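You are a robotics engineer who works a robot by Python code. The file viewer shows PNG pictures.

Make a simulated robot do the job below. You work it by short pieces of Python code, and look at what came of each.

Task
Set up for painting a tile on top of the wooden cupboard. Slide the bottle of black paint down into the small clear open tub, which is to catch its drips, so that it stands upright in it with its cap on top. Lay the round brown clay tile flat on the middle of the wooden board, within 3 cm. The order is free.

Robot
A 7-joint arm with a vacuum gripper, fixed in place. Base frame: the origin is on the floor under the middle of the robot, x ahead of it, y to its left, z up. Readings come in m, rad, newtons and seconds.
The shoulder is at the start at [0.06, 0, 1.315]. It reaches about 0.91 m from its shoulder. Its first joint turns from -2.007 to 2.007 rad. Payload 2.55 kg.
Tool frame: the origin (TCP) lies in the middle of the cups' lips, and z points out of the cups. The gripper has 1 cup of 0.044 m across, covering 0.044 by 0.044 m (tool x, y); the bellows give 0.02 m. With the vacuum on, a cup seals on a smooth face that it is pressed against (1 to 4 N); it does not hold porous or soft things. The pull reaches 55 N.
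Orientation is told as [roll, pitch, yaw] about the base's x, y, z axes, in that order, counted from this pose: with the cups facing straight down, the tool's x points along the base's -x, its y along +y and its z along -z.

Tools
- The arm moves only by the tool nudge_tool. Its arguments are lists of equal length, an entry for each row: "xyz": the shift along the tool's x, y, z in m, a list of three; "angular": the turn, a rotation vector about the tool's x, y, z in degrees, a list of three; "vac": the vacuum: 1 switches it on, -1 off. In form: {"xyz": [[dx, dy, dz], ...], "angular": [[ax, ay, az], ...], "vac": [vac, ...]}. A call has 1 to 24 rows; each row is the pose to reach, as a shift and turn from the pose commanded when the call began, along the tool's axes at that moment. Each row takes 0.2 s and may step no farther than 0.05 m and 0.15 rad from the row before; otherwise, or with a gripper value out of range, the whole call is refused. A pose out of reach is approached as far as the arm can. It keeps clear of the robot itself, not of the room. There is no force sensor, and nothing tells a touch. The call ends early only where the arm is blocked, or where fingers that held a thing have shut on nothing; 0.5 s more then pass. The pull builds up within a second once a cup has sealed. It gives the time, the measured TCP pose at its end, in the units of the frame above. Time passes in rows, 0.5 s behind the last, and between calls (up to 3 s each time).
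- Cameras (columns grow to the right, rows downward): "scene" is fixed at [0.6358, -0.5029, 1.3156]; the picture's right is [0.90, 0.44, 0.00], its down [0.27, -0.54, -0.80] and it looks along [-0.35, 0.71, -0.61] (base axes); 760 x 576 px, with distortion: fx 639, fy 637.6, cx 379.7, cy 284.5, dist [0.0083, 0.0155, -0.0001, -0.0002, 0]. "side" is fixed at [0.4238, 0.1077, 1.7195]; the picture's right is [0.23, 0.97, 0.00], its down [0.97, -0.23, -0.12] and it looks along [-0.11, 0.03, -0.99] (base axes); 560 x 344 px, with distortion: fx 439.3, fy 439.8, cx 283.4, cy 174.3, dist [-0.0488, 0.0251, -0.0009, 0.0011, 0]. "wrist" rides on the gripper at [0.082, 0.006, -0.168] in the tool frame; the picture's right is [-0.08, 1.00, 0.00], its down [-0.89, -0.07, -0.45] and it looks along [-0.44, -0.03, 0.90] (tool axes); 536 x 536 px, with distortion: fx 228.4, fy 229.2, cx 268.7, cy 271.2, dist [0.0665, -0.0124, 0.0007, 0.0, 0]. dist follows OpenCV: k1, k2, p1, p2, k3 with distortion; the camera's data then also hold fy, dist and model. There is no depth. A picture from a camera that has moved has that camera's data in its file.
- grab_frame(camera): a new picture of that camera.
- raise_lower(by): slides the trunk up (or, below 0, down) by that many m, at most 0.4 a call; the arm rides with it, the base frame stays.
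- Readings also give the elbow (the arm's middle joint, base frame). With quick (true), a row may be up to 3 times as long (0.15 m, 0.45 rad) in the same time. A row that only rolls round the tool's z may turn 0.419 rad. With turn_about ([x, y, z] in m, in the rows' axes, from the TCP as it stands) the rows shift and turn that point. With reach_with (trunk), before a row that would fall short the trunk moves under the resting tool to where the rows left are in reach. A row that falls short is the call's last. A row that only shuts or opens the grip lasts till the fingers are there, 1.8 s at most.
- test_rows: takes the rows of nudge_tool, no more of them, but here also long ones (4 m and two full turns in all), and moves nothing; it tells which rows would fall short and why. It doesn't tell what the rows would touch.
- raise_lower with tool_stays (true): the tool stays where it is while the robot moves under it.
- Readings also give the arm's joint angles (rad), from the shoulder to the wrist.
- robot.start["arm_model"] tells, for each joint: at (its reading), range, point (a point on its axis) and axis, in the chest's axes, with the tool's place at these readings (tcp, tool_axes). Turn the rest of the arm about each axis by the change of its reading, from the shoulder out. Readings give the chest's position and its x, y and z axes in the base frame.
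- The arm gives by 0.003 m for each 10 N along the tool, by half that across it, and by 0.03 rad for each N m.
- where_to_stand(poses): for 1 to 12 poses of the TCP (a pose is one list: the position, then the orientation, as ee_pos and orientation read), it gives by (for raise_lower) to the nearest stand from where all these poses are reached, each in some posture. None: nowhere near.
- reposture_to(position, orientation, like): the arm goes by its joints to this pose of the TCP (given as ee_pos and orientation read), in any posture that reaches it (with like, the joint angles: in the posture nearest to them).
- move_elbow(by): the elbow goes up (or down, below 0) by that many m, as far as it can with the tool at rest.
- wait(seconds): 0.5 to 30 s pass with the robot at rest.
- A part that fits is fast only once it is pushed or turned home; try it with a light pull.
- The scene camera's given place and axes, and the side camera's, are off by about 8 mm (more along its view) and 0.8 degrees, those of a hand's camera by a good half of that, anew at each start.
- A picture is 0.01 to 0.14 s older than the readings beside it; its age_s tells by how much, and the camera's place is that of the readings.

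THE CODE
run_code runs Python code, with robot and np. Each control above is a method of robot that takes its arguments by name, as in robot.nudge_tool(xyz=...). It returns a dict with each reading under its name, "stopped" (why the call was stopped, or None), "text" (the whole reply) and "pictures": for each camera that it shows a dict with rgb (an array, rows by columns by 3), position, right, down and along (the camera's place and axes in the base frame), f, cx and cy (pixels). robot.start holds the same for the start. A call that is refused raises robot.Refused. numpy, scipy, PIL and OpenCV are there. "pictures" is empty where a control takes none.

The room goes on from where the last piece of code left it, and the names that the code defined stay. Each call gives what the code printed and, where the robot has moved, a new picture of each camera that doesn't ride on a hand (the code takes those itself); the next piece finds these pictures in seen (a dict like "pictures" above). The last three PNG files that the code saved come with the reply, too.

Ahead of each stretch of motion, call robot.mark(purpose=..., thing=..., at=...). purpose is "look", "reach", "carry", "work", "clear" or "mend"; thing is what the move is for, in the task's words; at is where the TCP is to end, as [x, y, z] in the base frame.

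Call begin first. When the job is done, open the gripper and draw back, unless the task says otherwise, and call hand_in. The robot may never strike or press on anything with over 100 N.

Request:
begin()

```text
The code runs in /workdir/runs/start0.
time_s: 0.0
ee_pos: [0.3004, 0.317, 1.0157]
orientation: [-0.001, 0.0, -0.001]
joint angles: [-0.916, 0.246, 0.695, 1.599, 0.002, 0.6, 0.916]
elbow: [0.1739, 0.1518, 1.533]
trunk travel left (down, up): [-0.867, 0.123]
chest position: [-0.0002, 0.0033, 1.3147]
chest axes: [[1.0, -0.0002, -0.0002], [0.0002, 1.0, -0.0023], [0.0002, 0.0023, 1.0]]
at 0 s; pictures: scene, side
```

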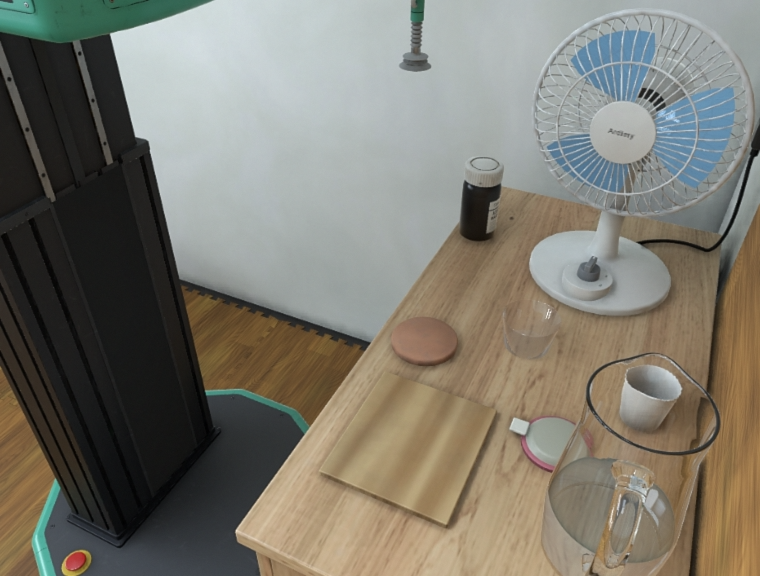

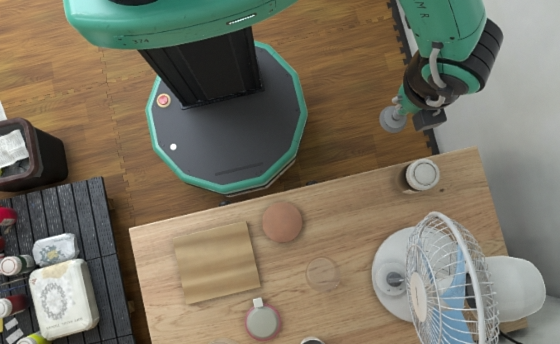

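```python
import cv2, os
from PIL import Image
print(robot.start.keys())
for k,v in robot.start.items():
    if k!='pictures': print(k, v)
for c,p in robot.start['pictures'].items():
    print(c,{k:v for k,v in p.items() if k!='rgb'})
w=robot.grab_frame(camera='wrist')
print(w['text'])
p=w['pictures']['wrist']; print({k:v for k,v in p.items() if k!='rgb'})
def save(rgb,name,box=None,s=1):
    im=Image.fromarray(np.asarray(rgb).astype(np.uint8))
    if box: im=im.crop(box)
    im=im.resize((int(im.width*s),int(im.height*s)),Image.BICUBIC)
    im.save(name)
W0=p
S0=robot.start['pictures']['scene'];D0=robot.start['pictures']['side']
save(p['rgb'],'w0.png',s=2)
save(S0['rgb'],'s0.png',(300,130,700,540),3)
save(D0['rgb'],'d0.png',(150,80,480,344),4)
```

```text
dict_keys(['stopped', 'text', 'time_s', 'ee_pos', 'orientation', 'joint angles', 'elbow', 'trunk travel left (down, up)', 'chest position', 'chest axes', 'pictures', 'arm_model'])
stopped None
text time_s: 0.0
ee_pos: [0.3004, 0.317, 1.0157]
orientation: [-0.001, 0.0, -0.001]
joint angles: [-0.916, 0.246, 0.695, 1.599, 0.002, 0.6, 0.916]
elbow: [0.1739, 0.1518, 1.533]
trunk travel left (down, up): [-0.867, 0.123]
chest position: [-0.0002, 0.0033, 1.3147]
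chest axes: [[1.0, -0.0002, -0.0002], [0.0002, 1.0, -0.0023], [0.0002, 0.0023, 1.0]]
time_s 0.0
ee_pos [0.3004, 0.317, 1.0157]
orientation [-0.001, 0.0, -0.001]
joint angles [-0.916, 0.246, 0.695, 1.599, 0.002, 0.6, 0.916]
elbow [0.1739, 0.1518, 1.533]
trunk travel left (down, up) [-0.867, 0.123]
chest position [-0.0002, 0.0033, 1.3147]
chest axes [[1.0, -0.0002, -0.0002], [0.0002, 1.0, -0.0023], [0.0002, 0.0023, 1.0]]
arm_model {'at': [-0.917, 0.24644, 0.69464, 1.59837, 0.0014, 0.60109, 0.91595], 'range': [[-1.95477, 1.95477], [-0.31416, 2.70526], [-0.45379, 1.65806], [0.03491, 2.56563], [-2.86234, 2.86234], [-2.00713, 0.95993], [-3.00197, 3.00197]], 'point': [[0.0597, -0.0028, -0.0998], [0.0597, -0.003, 0.0002], [0.0829, 0.027, 0.1524], [0.1728, 0.1442, 0.2162], [0.2256, 0.2132, 0.1532], [0.2998, 0.3103, -0.0238], [0.2998, 0.3106, -0.0938]], 'axis': [[0.0002, 0.0023, -1.0], [-0.7938, 0.6082, 0.0012], [-0.7938, 0.6082, 0.0012], [-0.7938, 0.6082, 0.0012], [0.3447, 0.4515, -0.823], [-0.7931, 0.6091, 0.002], [0.0002, 0.0036, -1.0]], 'slides': [False, False, False, False, False, False, False], 'tcp': [0.2998, 0.3113, -0.2968], 'tool_axes': [[-1.0, 0.0002, -0.0002], [0.0002, 1.0, 0.0036], [0.0002, 0.0036, -1.0]]}
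scene {'position': array([ 0.6358, -0.5029,  1.3156]), 'right': array([0.8968, 0.4423, 0.    ]), 'down': array([ 0.2677, -0.5427, -0.7961]), 'along': array([-0.3521,  0.714 , -0.6052]), 'f': 639.0, 'cx': 379.7, 'cy': 284.5, 'fy': 637.6, 'dist': array([ 0.0083,  0.0155, -0.0001, -0.0002,  0.    ]), 'model': 'radial', 'age_s': 0.047}
wrist {'position': array([0.2194, 0.3226, 1.1856]), 'right': array([ 8.160e-02,  9.966e-01, -4.000e-04]), 'down': array([ 0.8921, -0.0729,  0.446 ]), 'along': array([ 0.4445, -0.0368, -0.8951]), 'f': 228.4, 'cx': 268.7, 'cy': 271.2, 'fy': 229.2, 'dist': array([ 0.0665, -0.0124,  0.0007,  0.    ,  0.    ]), 'model': 'radial', 'age_s': 0.026}
side {'position': array([0.4238, 0.1077, 1.7195]), 'right': array([0.2316, 0.9728, 0.    ]), 'down': array([ 0.9662, -0.2301, -0.1163]), 'along': array([-0.1131,  0.0269, -0.9932]), 'f': 439.3, 'cx': 283.4, 'cy': 174.3, 'fy': 439.8, 'dist': array([-0.0488,  0.0251, -0.0009,  0.0011,  0.    ]), 'model': 'radial', 'age_s': 0.035}
taken
{'position': array([0.2194, 0.3226, 1.1856]), 'right': array([ 8.160e-02,  9.966e-01, -4.000e-04]), 'down': array([ 0.8921, -0.0729,  0.446 ]), 'along': array([ 0.4445, -0.0368, -0.8951]), 'f': 228.4, 'cx': 268.7, 'cy': 271.2, 'fy': 229.2, 'dist': array([ 0.0665, -0.0124,  0.0007,  0.    ,  0.    ]), 'model': 'radial', 'age_s': 0.026}
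at 0 s; pictures: w0.png, s0.png, d0.png
```

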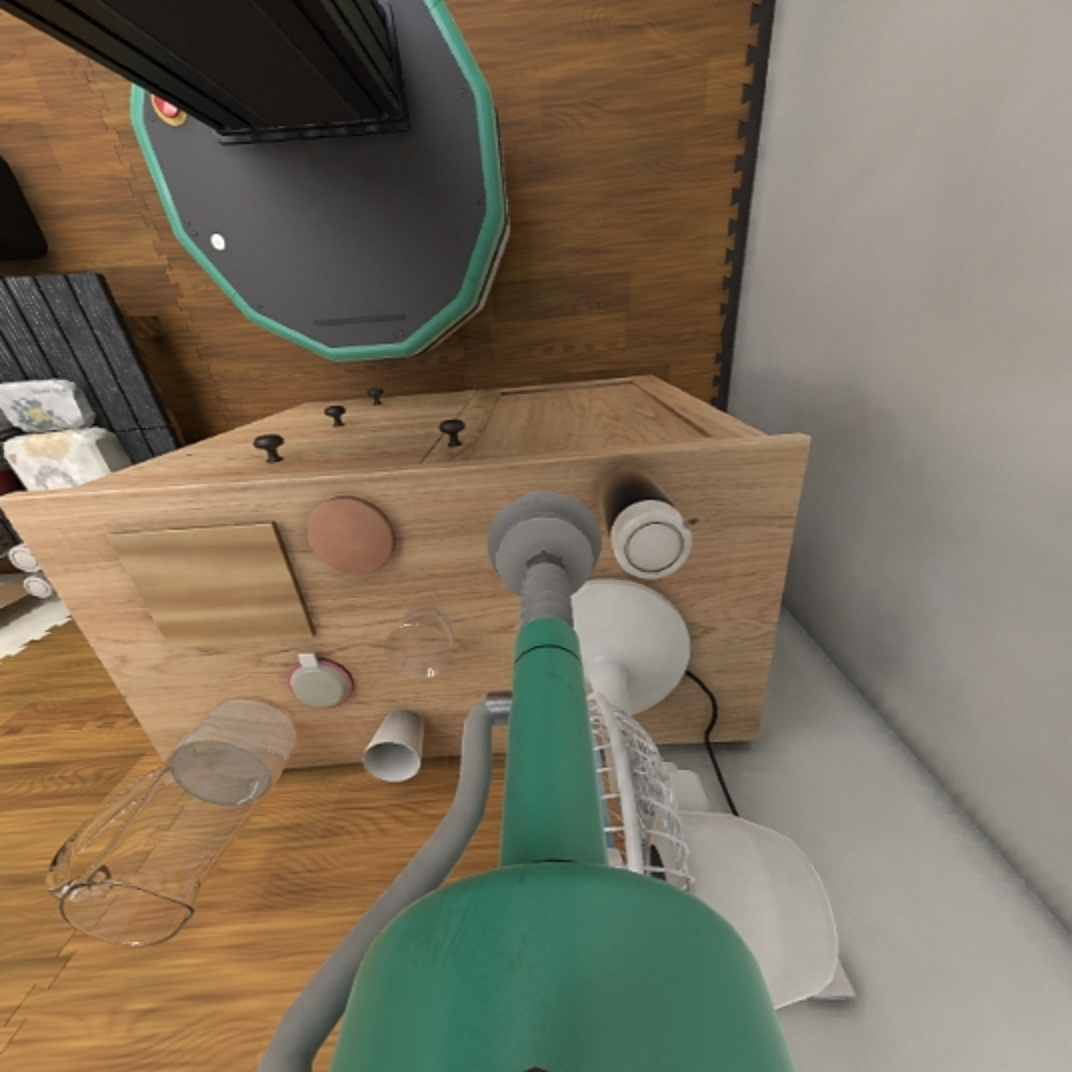

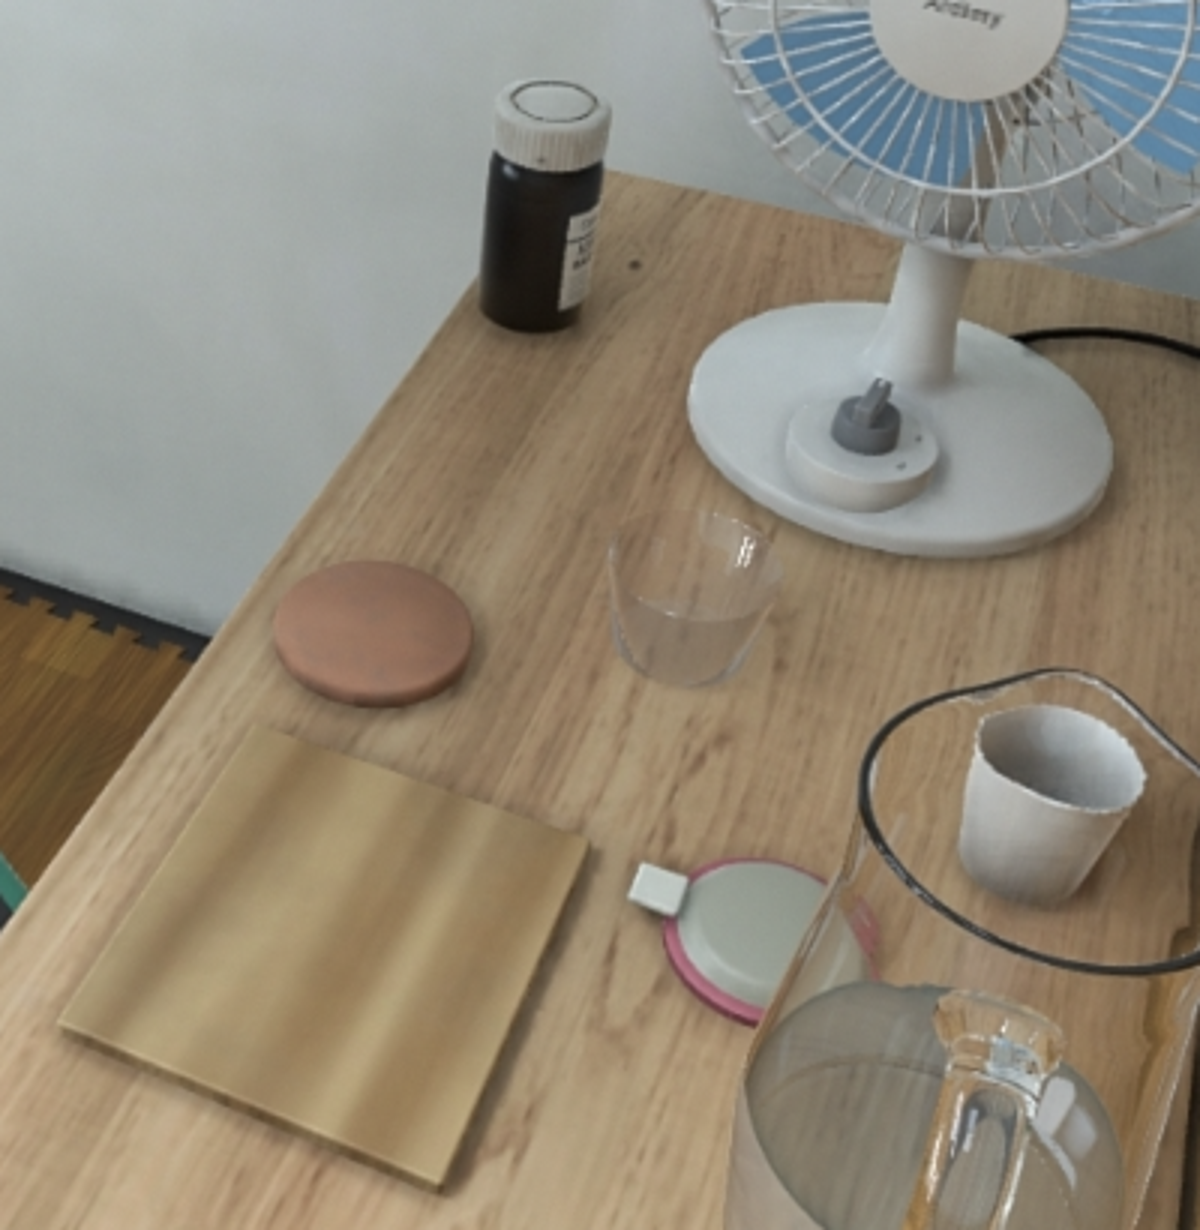

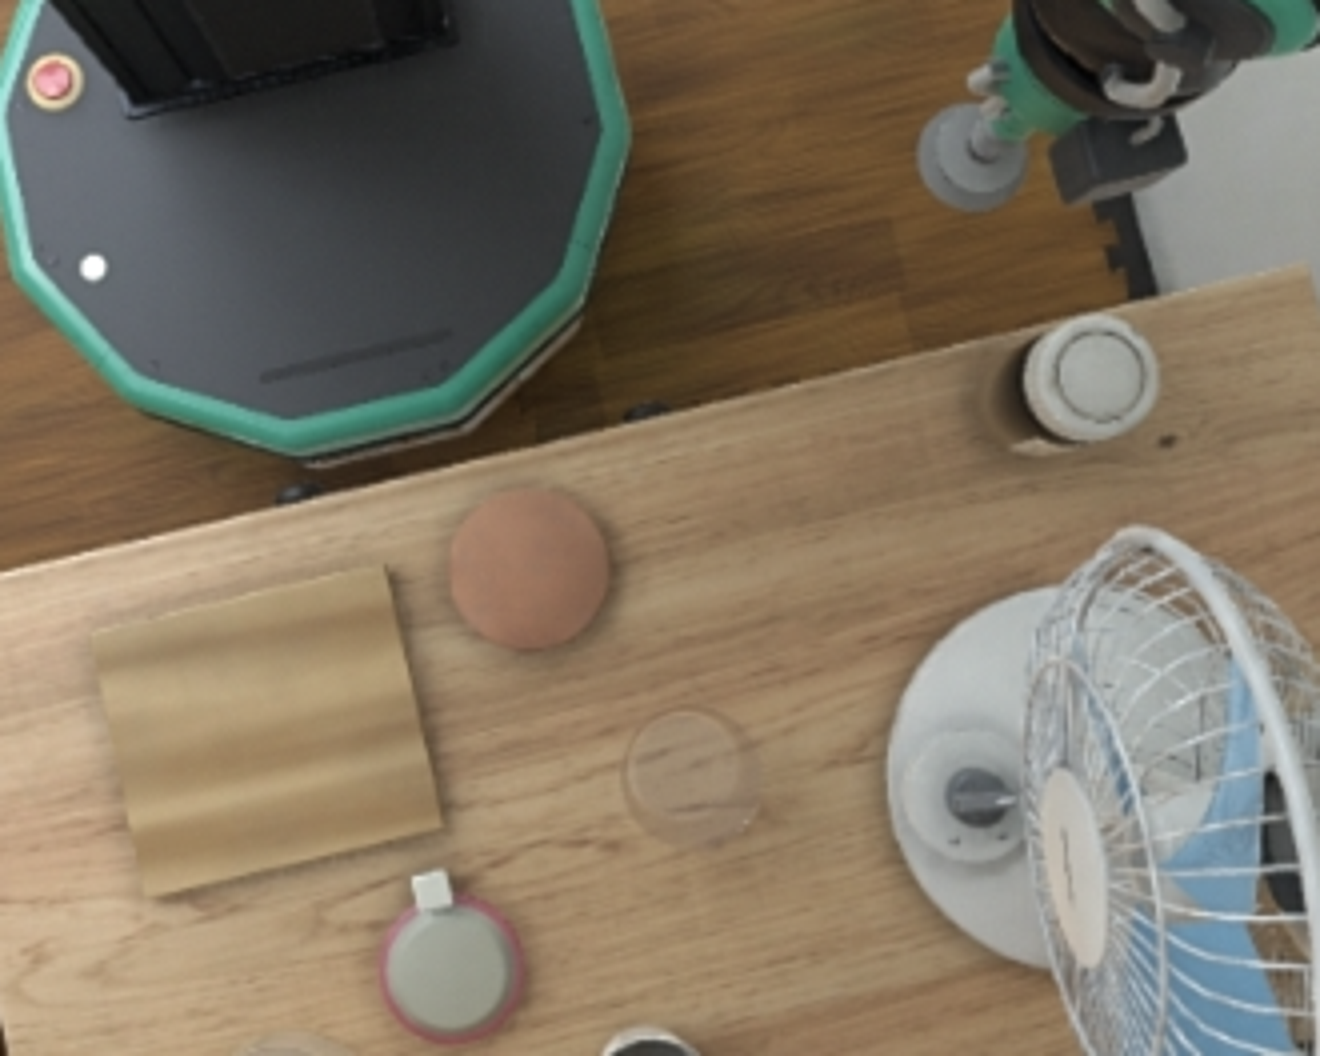

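```python
from PIL import ImageDraw
from scipy.spatial.transform import Rotation as Rot
from scipy.optimize import least_squares
def K(p): return np.array([[p['f'],0,p['cx']],[0,p['fy'],p['cy']],[0,0,1.]])
def Rc(p):
    M=np.stack([p['right'],p['down'],p['along']],1); u,s,vt=np.linalg.svd(M); return u@vt
def ray(p,uv):
    n=cv2.undistortPoints(np.array(uv,float).reshape(-1,1,2),K(p),np.array(p['dist'])).reshape(-1,2)
    d=np.c_[n,np.ones(len(n))]@Rc(p).T
    return d/np.linalg.norm(d,axis=1,keepdims=True)
def proj(p,X):
    X=np.array(X,float).reshape(-1,3)
    Y=(X-p['position'])@Rc(p)
    return cv2.projectPoints(Y,np.zeros(3),np.zeros(3),K(p),np.array(p['dist']))[0].reshape(-1,2)
def onz(p,uv,z):
    d=ray(p,uv); return p['position']+d*((z-p['position'][2])/d[:,2:3])
def tri(obs):
    A=np.zeros((3,3));b=np.zeros(3)
    for p,uv in obs:
        d=ray(p,uv)[0];M=np.eye(3)-np.outer(d,d);A+=M;b+=M@p['position']
    X=np.linalg.solve(A,b)
    return X,[np.round(proj(p,X)[0]-uv,1) for p,uv in obs]
def crop(p,c,h,s,pts=None,enh=False,grid=10):
    rgb=p['rgb'] if isinstance(p,dict) else p
    x0,y0=int(c[0]-h),int(c[1]-h)
    im=Image.fromarray(np.asarray(rgb).astype(np.uint8)).crop((x0,y0,x0+2*h,y0+2*h))
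    if enh:
        a=np.asarray(im).astype(float);lo,hi=np.percentile(a,1,axis=(0,1)),np.percentile(a,99,axis=(0,1))
        im=Image.fromarray(np.clip((a-lo)/(hi-lo)*255,0,255).astype(np.uint8))
    im=im.resize((2*h*s,2*h*s),Image.BICUBIC);d=ImageDraw.Draw(im)
    for x in range((x0//grid+1)*grid,x0+2*h,grid):
        X=(x-x0+.5)*s;d.line([X,0,X,8],fill='red');d.text((X+2,8),str(x),fill='red')
    for y in range((y0//grid+1)*grid,y0+2*h,grid):
        Y=(y-y0+.5)*s;d.line([0,Y,8,Y],fill='red');d.text((10,Y-5),str(y),fill='red')
    if pts is not None:
        for u,v in pts:
            X=(u-x0+.5)*s;Y=(v-y0+.5)*s;d.ellipse([X-1,Y-1,X+1,Y+1],fill='cyan')
    return im
def tile(ims,name,n=3):
    w=max(i.width for i in ims);h=max(i.height for i in ims)
    o=Image.new('RGB',(w*min(n,len(ims)),h*((len(ims)+n-1)//n)))
    for k,i in enumerate(ims):o.paste(i,((k%n)*w,(k//n)*h))
    o.save(name)
s_=lambda x,y:np.array([300+x/3-.5,130+y/3-.5]); d_=lambda x,y:np.array([150+x/4-.5,80+y/4-.5]); w_=lambda x,y:np.array([x/2-.5,y/2-.5])
P={'b1':(s_(264,724),d_(385,565),w_(273,521)),'b2':(s_(589,838),d_(441,825),w_(313,634)),'b3':(s_(440,1184),d_(147,895),w_(166,640)),'b4':(s_(60,1023),d_(92,634),w_(108,534)),
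'cap':(s_(554,101),d_(1101,374),w_(654,546)),'knot':(s_(634,264),d_(1167,441),w_(693,521)),'tile':(s_(373,628),d_(529,568),w_(350,535))}
for k,(a,b,c) in P.items():
    print(k,tri([(S0,a),(D0,b),(W0,c)]))
tile([crop(S0,(482,198),50,6),crop(D0,(420,175),30,10),crop(W0,(324,264),30,10),crop(S0,(530,328),37,8,enh=True),crop(D0,(323,273),25,12,enh=True),crop(W0,(210,321),25,12,enh=True)],'a.png')
tile([crop(S0,(415,55),30,10),crop(D0,(395,118),25,12),crop(W0,(272,275),37,8)],'b.png')
```

```text
b1 (array([0.39157023, 0.02649916, 0.73437287]), [array([ 4. , -0.3]), array([-1. , -0.7]), array([-0.6, -1.2])])
b2 (array([0.53668163, 0.02537182, 0.73662074]), [array([ 5.2, -0.8]), array([-0.9, -1. ]), array([-0.7, -1.3])])
b3 (array([ 0.53581417, -0.14314852,  0.73355954]), [array([ 2.5, -0.5]), array([-1.9, -1.4]), array([1.4, 0.3])])
b4 (array([ 0.39185331, -0.14262744,  0.73467229]), [array([ 5.5, -0.8]), array([-1.6, -0.3]), array([-0.7, -1.6])])
cap (array([0.38474549, 0.3993314 , 0.86090779]), [array([ 5.9, -2.1]), array([-2.4, -1.3]), array([-0.6, -3.1])])
knot (array([0.42441196, 0.4694217 , 0.73376262]), [array([ 6. , -1.9]), array([-2.2, -1.3]), array([-0.7, -2.6])])
tile (array([0.41139106, 0.10300834, 0.73659384]), [array([ 5.3, -1.1]), array([-1.7, -0.7]), array([-0.4, -1.8])])
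at 0 s; pictures: a.png, b.png
```

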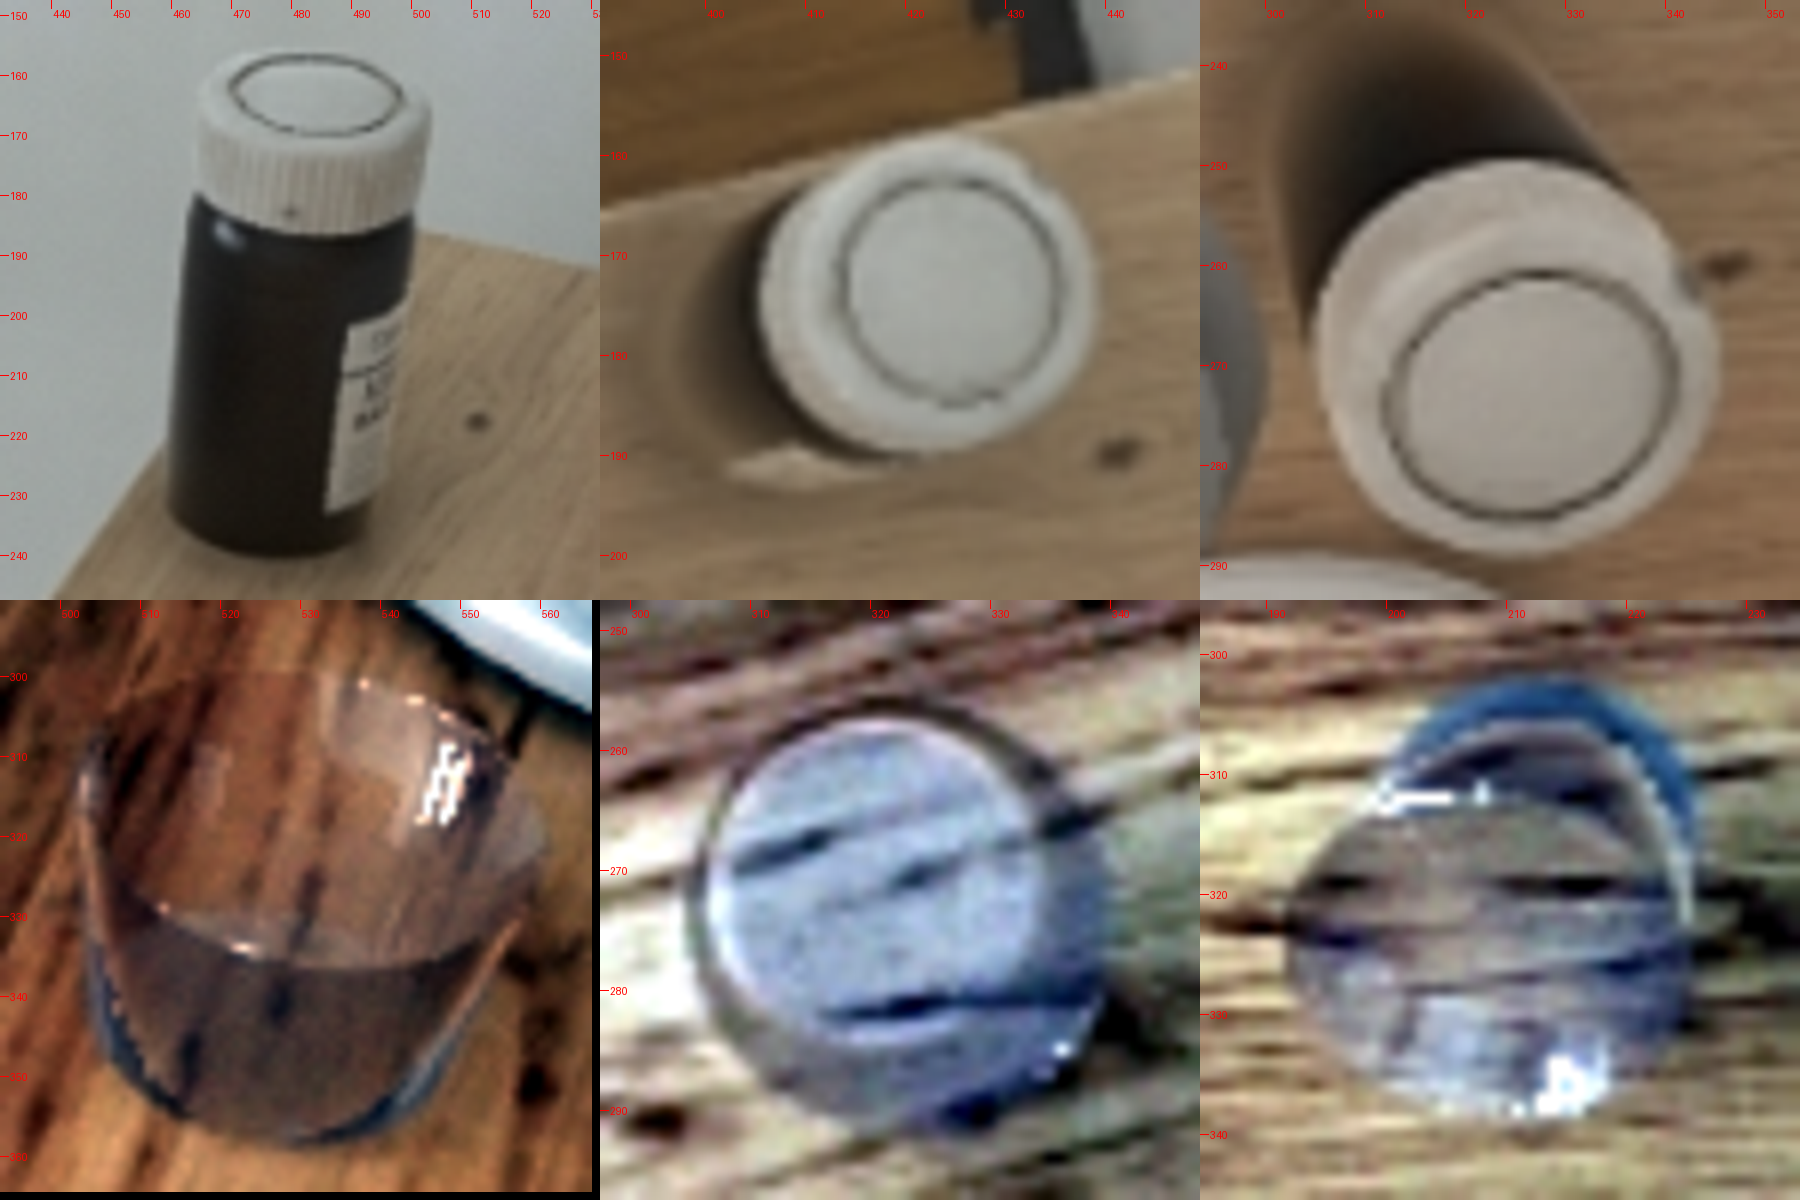

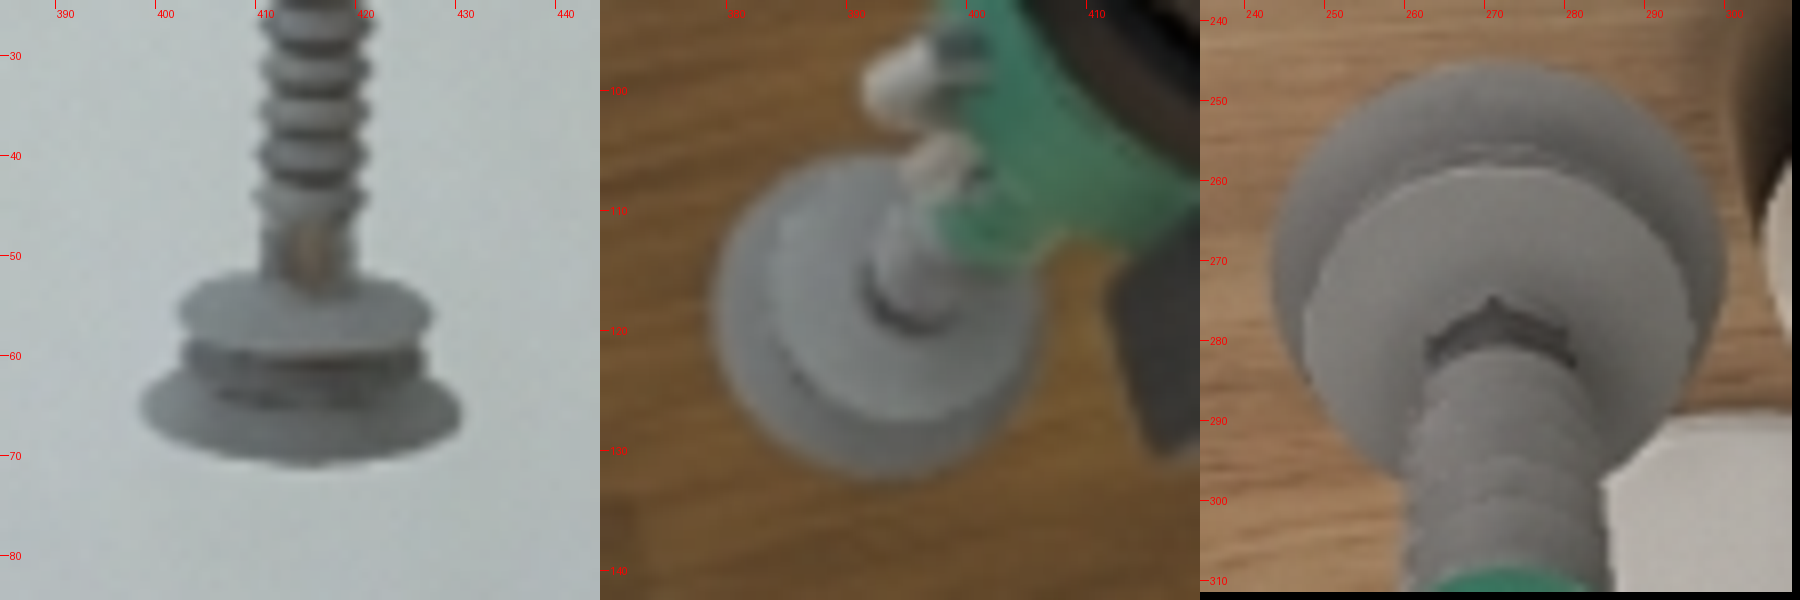

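```python
tile([crop(S0,s_(264,724),15,12),crop(S0,s_(589,838),15,12),crop(S0,s_(440,1184),15,12),crop(S0,s_(60,1023),15,12),crop(S0,(237,532),15,12),
crop(D0,d_(385,565),15,12),crop(D0,d_(441,825),15,12),crop(D0,d_(147,895),15,12),crop(D0,d_(92,634),15,12),crop(D0,(130,228),15,12),
crop(W0,w_(273,521),15,12),crop(W0,w_(313,634),15,12),crop(W0,w_(166,640),15,12),crop(W0,w_(108,534),15,12),crop(W0,(15,248),15,12)],'a.png',5)
tile([crop(S0,(424,340),40,7),crop(D0,(282,222),28,10),crop(W0,(175,267),28,10),crop(S0,(76,562),20,14),crop(D0,(168,124),35,8),crop(W0,(96,88),47,6)],'b.png')
tile([crop(D0,(476,147),15,14),crop(W0,(404,218),15,14),crop(S0,(519,426),15,14),crop(D0,(257,302),15,14),crop(W0,(154,330),15,14),crop(S0,(718,235),15,14),crop(W0,(378,370),15,14)],'c.png',4)
```

```text
at 0 s; pictures: a.png, b.png, c.png
```

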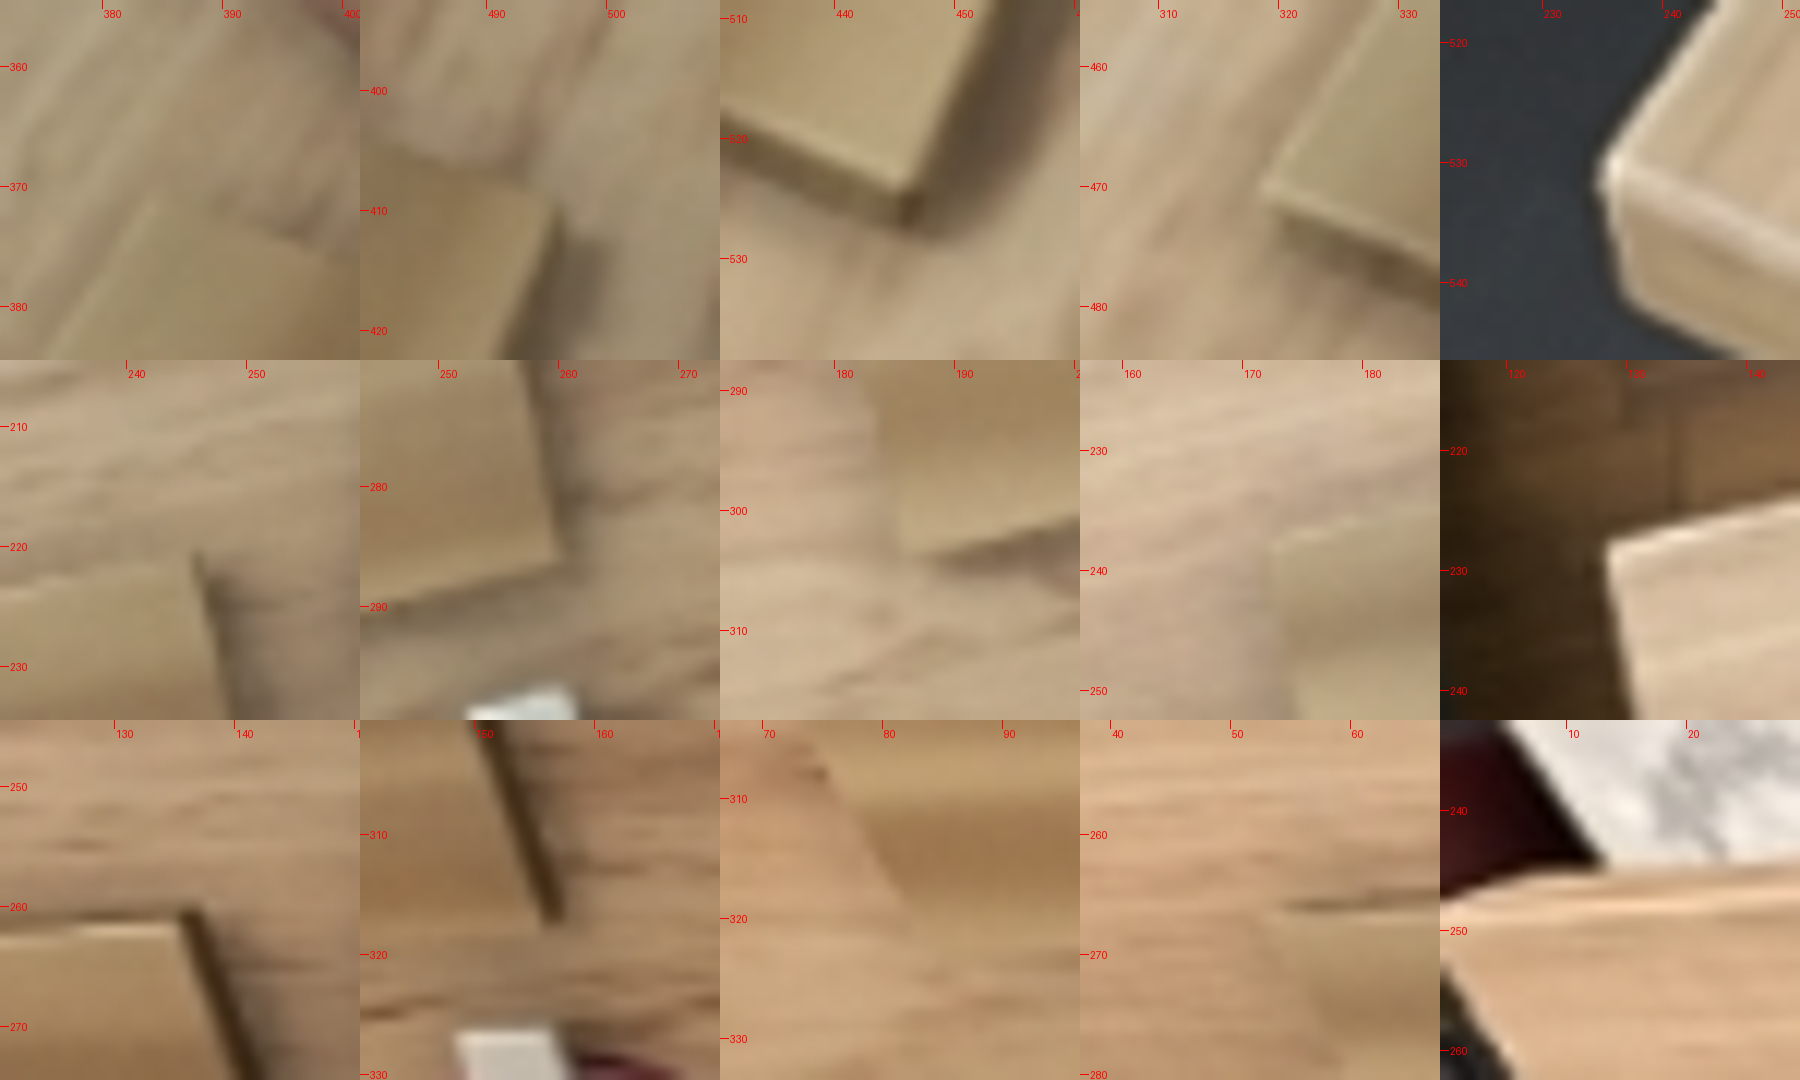

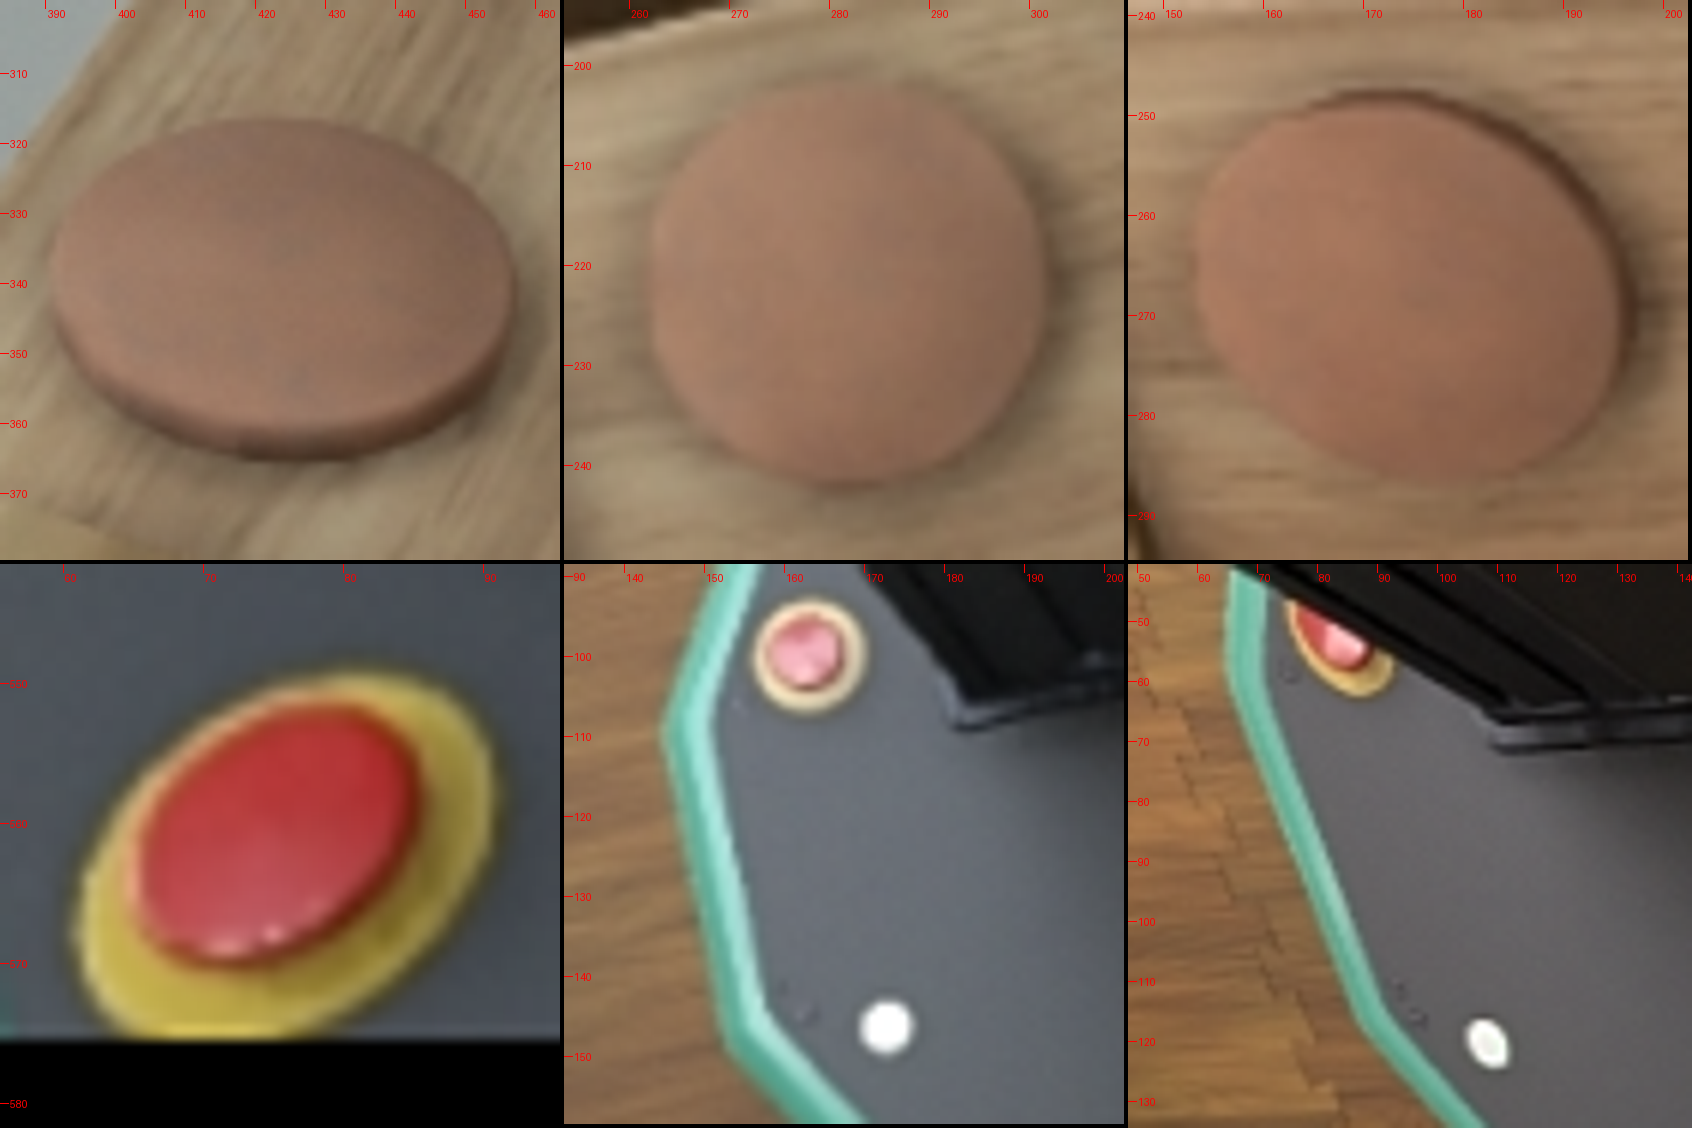

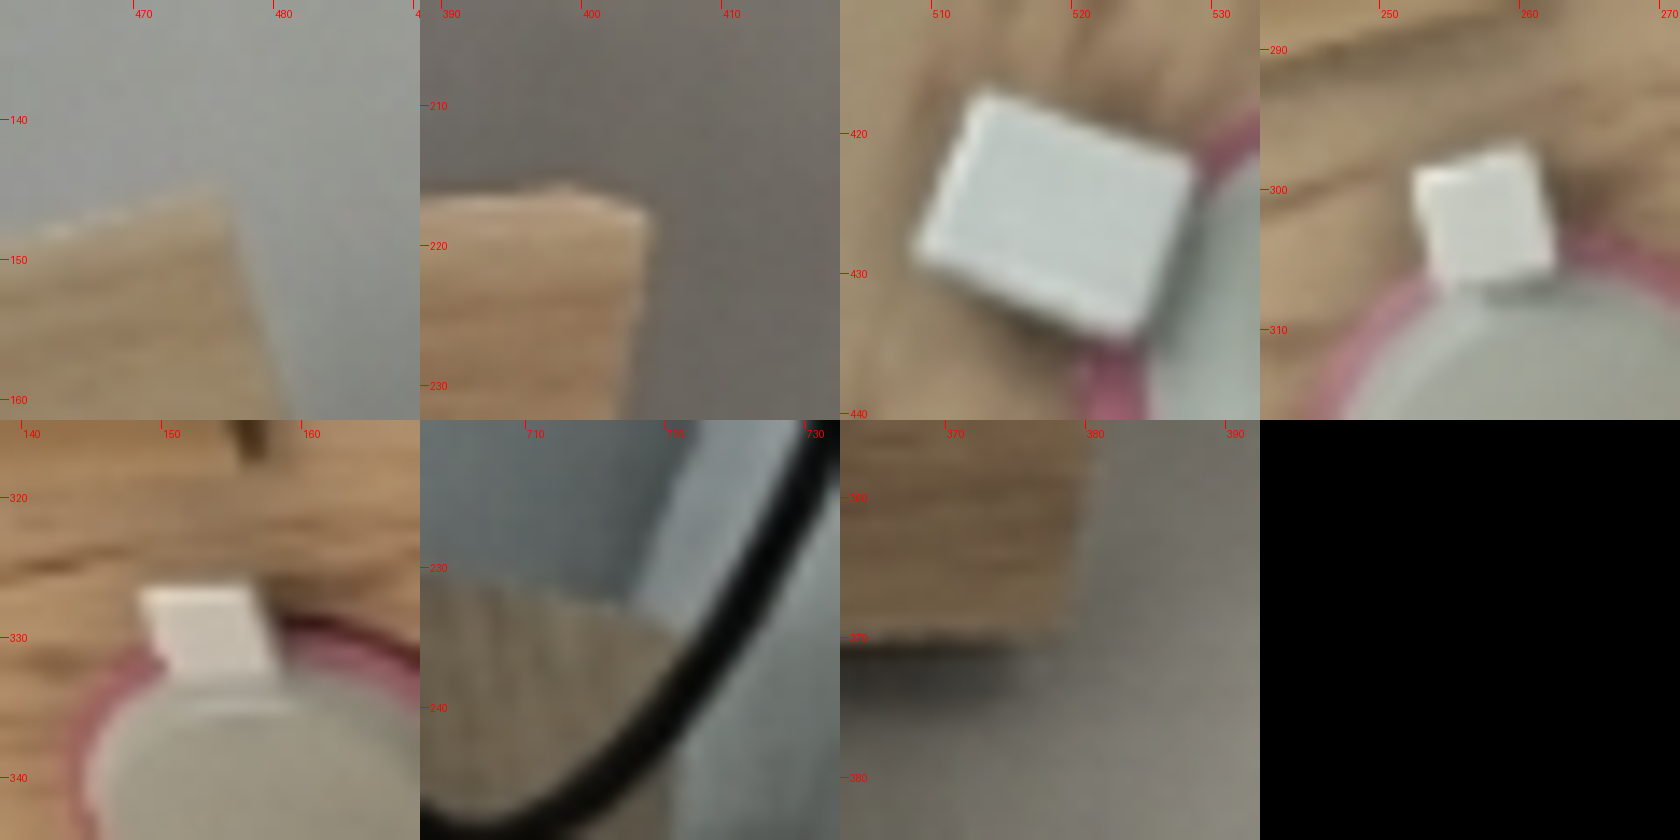

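```python
from scipy.ndimage import map_coordinates, gaussian_filter
R0=np.diag([-1.,1,-1])
def Rtool(o): return Rot.from_euler('xyz',o).as_matrix()@R0
F={}  # frames
def addF(name,cam,p,rd): F[name]=dict(cam=cam,p=p,pos=np.array(rd['ee_pos']),R=Rtool(rd['orientation']))
addF('S0','scene',S0,robot.start);addF('D0','side',D0,robot.start);addF('W0','wrist',W0,robot.start)
def corr(p,e):
    R=Rc(p);R2=R@Rot.from_rotvec(e[3:]).as_matrix();q=dict(p)
    q['position']=p['position']+R@e[:3];q['right'],q['down'],q['along']=R2.T;return q
def cc(c,h,s,off,pts): # crop coords -> pixels
    return (np.array(pts,float)-off)/s-.5+np.array([int(c[0]-h),int(c[1]-h)])
PT={'b1':{'S0':(385,369.3),'D0':(245.7,220.7),'W0':(135.2,261.8)},
'b2':{'S0':(495.8,409.2),'D0':(260.3,286.2),'W0':(155.6,317.8)},
'b3':{'S0':(446.2,524.8),'D0':(186.3,304.1)},
'b4':{'S0':(318.6,470.5),'D0':(172.1,237.7),'W0':(52.3,266.7)},
'knot':{'S0':(511,217.7),'D0':(441.2,189.8),'W0':(345.8,260)},
'tab':{'S0':(519,425.7),'D0':(257.5,302.1),'W0':(153.5,329.7)},
'led':{'D0':(172.8,146.3),'W0':(108.5,120.3)},
'estop':{'S0':(75.5,563),'D0':(163.2,99.8)},
'c1':{'S0':(235.3,530),'D0':(128.3,227.6)},
'c2':{'D0':(476.4,144.3),'W0':(405,218)}}
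CI={'ring':{'S0':cc((482,198),50,6,(0,0),[(231,92),(315,56),(403,98),(320,135),(258,66),(378,70),(380,124),(255,120)]),
 'D0':cc((420,175),30,10,(600,0),[(845,285),(945,178),(1060,290),(955,405)]),
 'W0':cc((324,264),30,10,(1200,0),[(1388,405),(1540,272),(1675,380),(1520,518)])},
'rim':{'S0':cc((530,328),37,8,(0,600),[(163,910),(243,949),(350,968),(450,955),(546,850),(447,716),(365,685),(79,780),(105,860)]),
 'D0':cc((323,273),25,12,(600,600),[(686,900),(885,698),(1115,920),(1062,1052),(900,1135),(750,1065),(750,752),(1050,765)]),
 'W0':cc((210,321),25,12,(1200,600),[(1285,930),(1390,805),(1482,793),(1695,970),(1530,1118),(1350,1055),(1650,1070)])},
'tubb':{'S0':cc((530,328),37,8,(0,600),[(290,1147),(180,1120),(110,1055),(400,1115)]),
 'W0':cc((210,321),25,12,(1200,600),[(1540,678),(1420,717),(1660,730),(1702,820)])},
'tile':{'S0':cc((424,340),40,7,(0,0),[(50,270),(270,118),(516,285),(290,428),(120,380),(450,385),(120,165),(440,170)]),
 'D0':cc((282,222),28,10,(564,0),[(648,285),(845,82),(1048,280),(850,483),(708,425),(990,425),(990,142),(706,143)]),
 'W0':cc((175,267),28,10,(1128,0),[(1195,260),(1380,102),(1620,310),(1450,482),(1550,170),(1270,412)])}}
CUP={'S0':cc((415,55),30,10,(0,0),[(139,405),(462,413),(305,467),(200,452),(410,453)]),
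'D0':cc((395,118),25,12,(600,0),[(710,310),(865,151),(885,481),(1044,320),(760,432),(758,196),(1000,430)]),
'W0':cc((272,275),37,8,(1200,0),[(1271,270),(1500,60),(1728,270),(1340,122),(1660,122),(1285,345),(1713,345)])}
def circ(c,r,n=72,R=np.eye(3)):
    t=np.linspace(0,2*np.pi,n,endpoint=False);return np.array(c)+r*np.c_[np.cos(t),np.sin(t),0*t]@R.T
def cres(p,uv,c,r):
    X=onz(p,uv,c[2]);d=X-c;n=np.linalg.norm(d,axis=1,keepdims=True);u=d/n
    Q=c+u*r;T=np.c_[-u[:,1],u[:,0],0*u[:,0]]
    a=proj(p,Q);t=proj(p,Q+1e-4*T)-a;t/=np.linalg.norm(t,axis=1,keepdims=True)
    e=uv-a;return e[:,0]*t[:,1]-e[:,1]*t[:,0]
V={'scene':np.zeros(6),'side':np.zeros(6),'wrist':np.zeros(6),'ring':np.array([.385,.4,.86,.022]),'rim':np.array([.53,.16,.79,.037]),'tubb':np.array([.53,.16,.73,.033]),'tile':np.array([.41,.103,.74,.044]),'cupr':np.array([.022])}
SIG={'ring':.3,'rim':.6,'tubb':1.,'tile':.5}
def solve(extra=None,verbose=True):
    global V,C
    for k,o in PT.items():
        if k not in V: V[k]=tri([(F[f]['p'],np.array(uv)) for f,uv in o.items()])[0]
    keys=list(V);ix=np.cumsum([0]+[len(V[k]) for k in keys])
    un=lambda x:{k:x[ix[i]:ix[i+1]] for i,k in enumerate(keys)}
    def res(x,lab=False):
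        v=un(x);c={f:corr(F[f]['p'],v[F[f]['cam']]+v.get('j'+f,0)) for f in F};r={}
        for k in('scene','side'): r[k]=v[k]/np.array([.005,.005,.008,.009,.009,.009])
        r['wrist']=v['wrist']/np.array([.003,.003,.004,.005,.005,.005])
        for f in F:
            if 'j'+f in v: r['j'+f]=v['j'+f]/np.array([.0004]*3+[.0012]*3)
        for k,o in PT.items():
            for f,uv in o.items(): r[k+f]=(proj(c[f],v[k])[0]-uv)/.5
        for k,o in CI.items():
            for f,uv in o.items(): r[k+f]=cres(c[f],uv,v[k][:3],v[k][3])/SIG[k]/max(1,np.sqrt(len(uv)/8))
        for f,uv in CUP.items(): r['cup'+f]=cres(c[f],uv,F[f]['pos'],v['cupr'][0])/.5
        r['cupr']=(v['cupr']-.022)/.0005
        zb=np.array([v[k][2] for k in('b1','b2','b3','b4')]);r['flat']=(zb-zb.mean())/.0005
        r['tab']=np.array([v['c1'][2]-v['knot'][2],v['c2'][2]-v['knot'][2],v['tubb'][2]-v['knot'][2]-.001])/.001
        r['tubc']=(v['tubb'][:2]-v['rim'][:2])/.001
        if extra: r.update(extra(v,c))
        return r if lab else np.concatenate(list(r.values()))
    o=least_squares(res,np.concatenate([V[k] for k in keys]),x_scale=.001,loss='soft_l1',f_scale=2)
    V=un(o.x);sd=un(np.sqrt(np.diag(np.linalg.pinv(o.jac.T@o.jac))))
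    C={f:corr(F[f]['p'],V[F[f]['cam']]+V.get('j'+f,0)) for f in F}
    if verbose:
        for k in keys: print(k,np.round(V[k],4),np.round(sd[k]*1000,1))
        print('cost',o.cost,{k:np.round(r,1).tolist() for k,r in res(o.x,True).items() if np.abs(r).max()>1.8})
solve()
def ov(f,ks): return np.concatenate([proj(C[f],circ(V[k][:3],V[k][3],48)) for k in ks])
tile([crop(S0,(482,198),50,6,ov('S0',['ring'])),crop(D0,(420,175),30,10,ov('D0',['ring'])),crop(W0,(324,264),30,10,ov('W0',['ring'])),crop(S0,(530,328),37,8,ov('S0',['rim','tubb']),enh=True),crop(D0,(323,273),25,12,ov('D0',['rim','tubb']),enh=True),crop(W0,(210,321),25,12,ov('W0',['rim','tubb']),enh=True)],'a.png')
```

```text
scene [ 0.0042 -0.0057 -0.0031 -0.0044  0.0072  0.0079] [3.4 3.4 6.  3.2 3.4 3.6]
side [ 0.0005  0.0073  0.0038  0.0052 -0.0046  0.0004] [3.  3.1 4.6 4.  3.6 3.6]
wrist [-0.0009 -0.004   0.0018 -0.0029 -0.0033  0.0003] [0.7 0.7 1.7 3.5 3.2 3.4]
ring [0.39   0.3983 0.8593 0.0222] [1.  1.  1.5 0.2]
rim [0.5411 0.1599 0.7787 0.0374] [2.  1.6 2.2 0.4]
tubb [0.5407 0.16   0.7317 0.0294] [2.1 1.8 2.6 1.2]
tile [0.4148 0.1025 0.7396 0.0443] [1.5 1.7 2.3 0.4]
cupr [0.023] [0.3]
b1 [0.3932 0.0258 0.7388] [1.7 2.2 2.4]
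b2 [0.5402 0.0238 0.7384] [2.2 2.4 2.4]
b3 [ 0.5412 -0.1438  0.7381] [2.6 3.3 2.5]
b4 [ 0.3927 -0.1432  0.7382] [2.2 3.2 2.4]
knot [0.4292 0.4682 0.7306] [1.5 1.9 2.5]
tab [0.5723 0.0099 0.7402] [2.4 2.5 2.6]
led [ 0.0804 -0.2008  0.2555] [ 4.2  6.3 11.4]
estop [-0.088  -0.1995  0.2678] [5.2 4.6 7.5]
c1 [ 0.3493 -0.2369  0.7303] [2.5 3.8 2.5]
c2 [0.3488 0.5745 0.7308] [1.6 2.5 2.7]
cost 87.4039695925157 {'ledD0': [0.9, 2.7], 'ringD0': [1.2, 1.5, 2.1, -2.4], 'ringW0': [-0.3, -0.8, -0.3, 2.3], 'cupS0': [-8.9, -7.7, 8.6, 3.4, 3.0], 'cupr': [2.0]}
at 0 s; pictures: a.png
```

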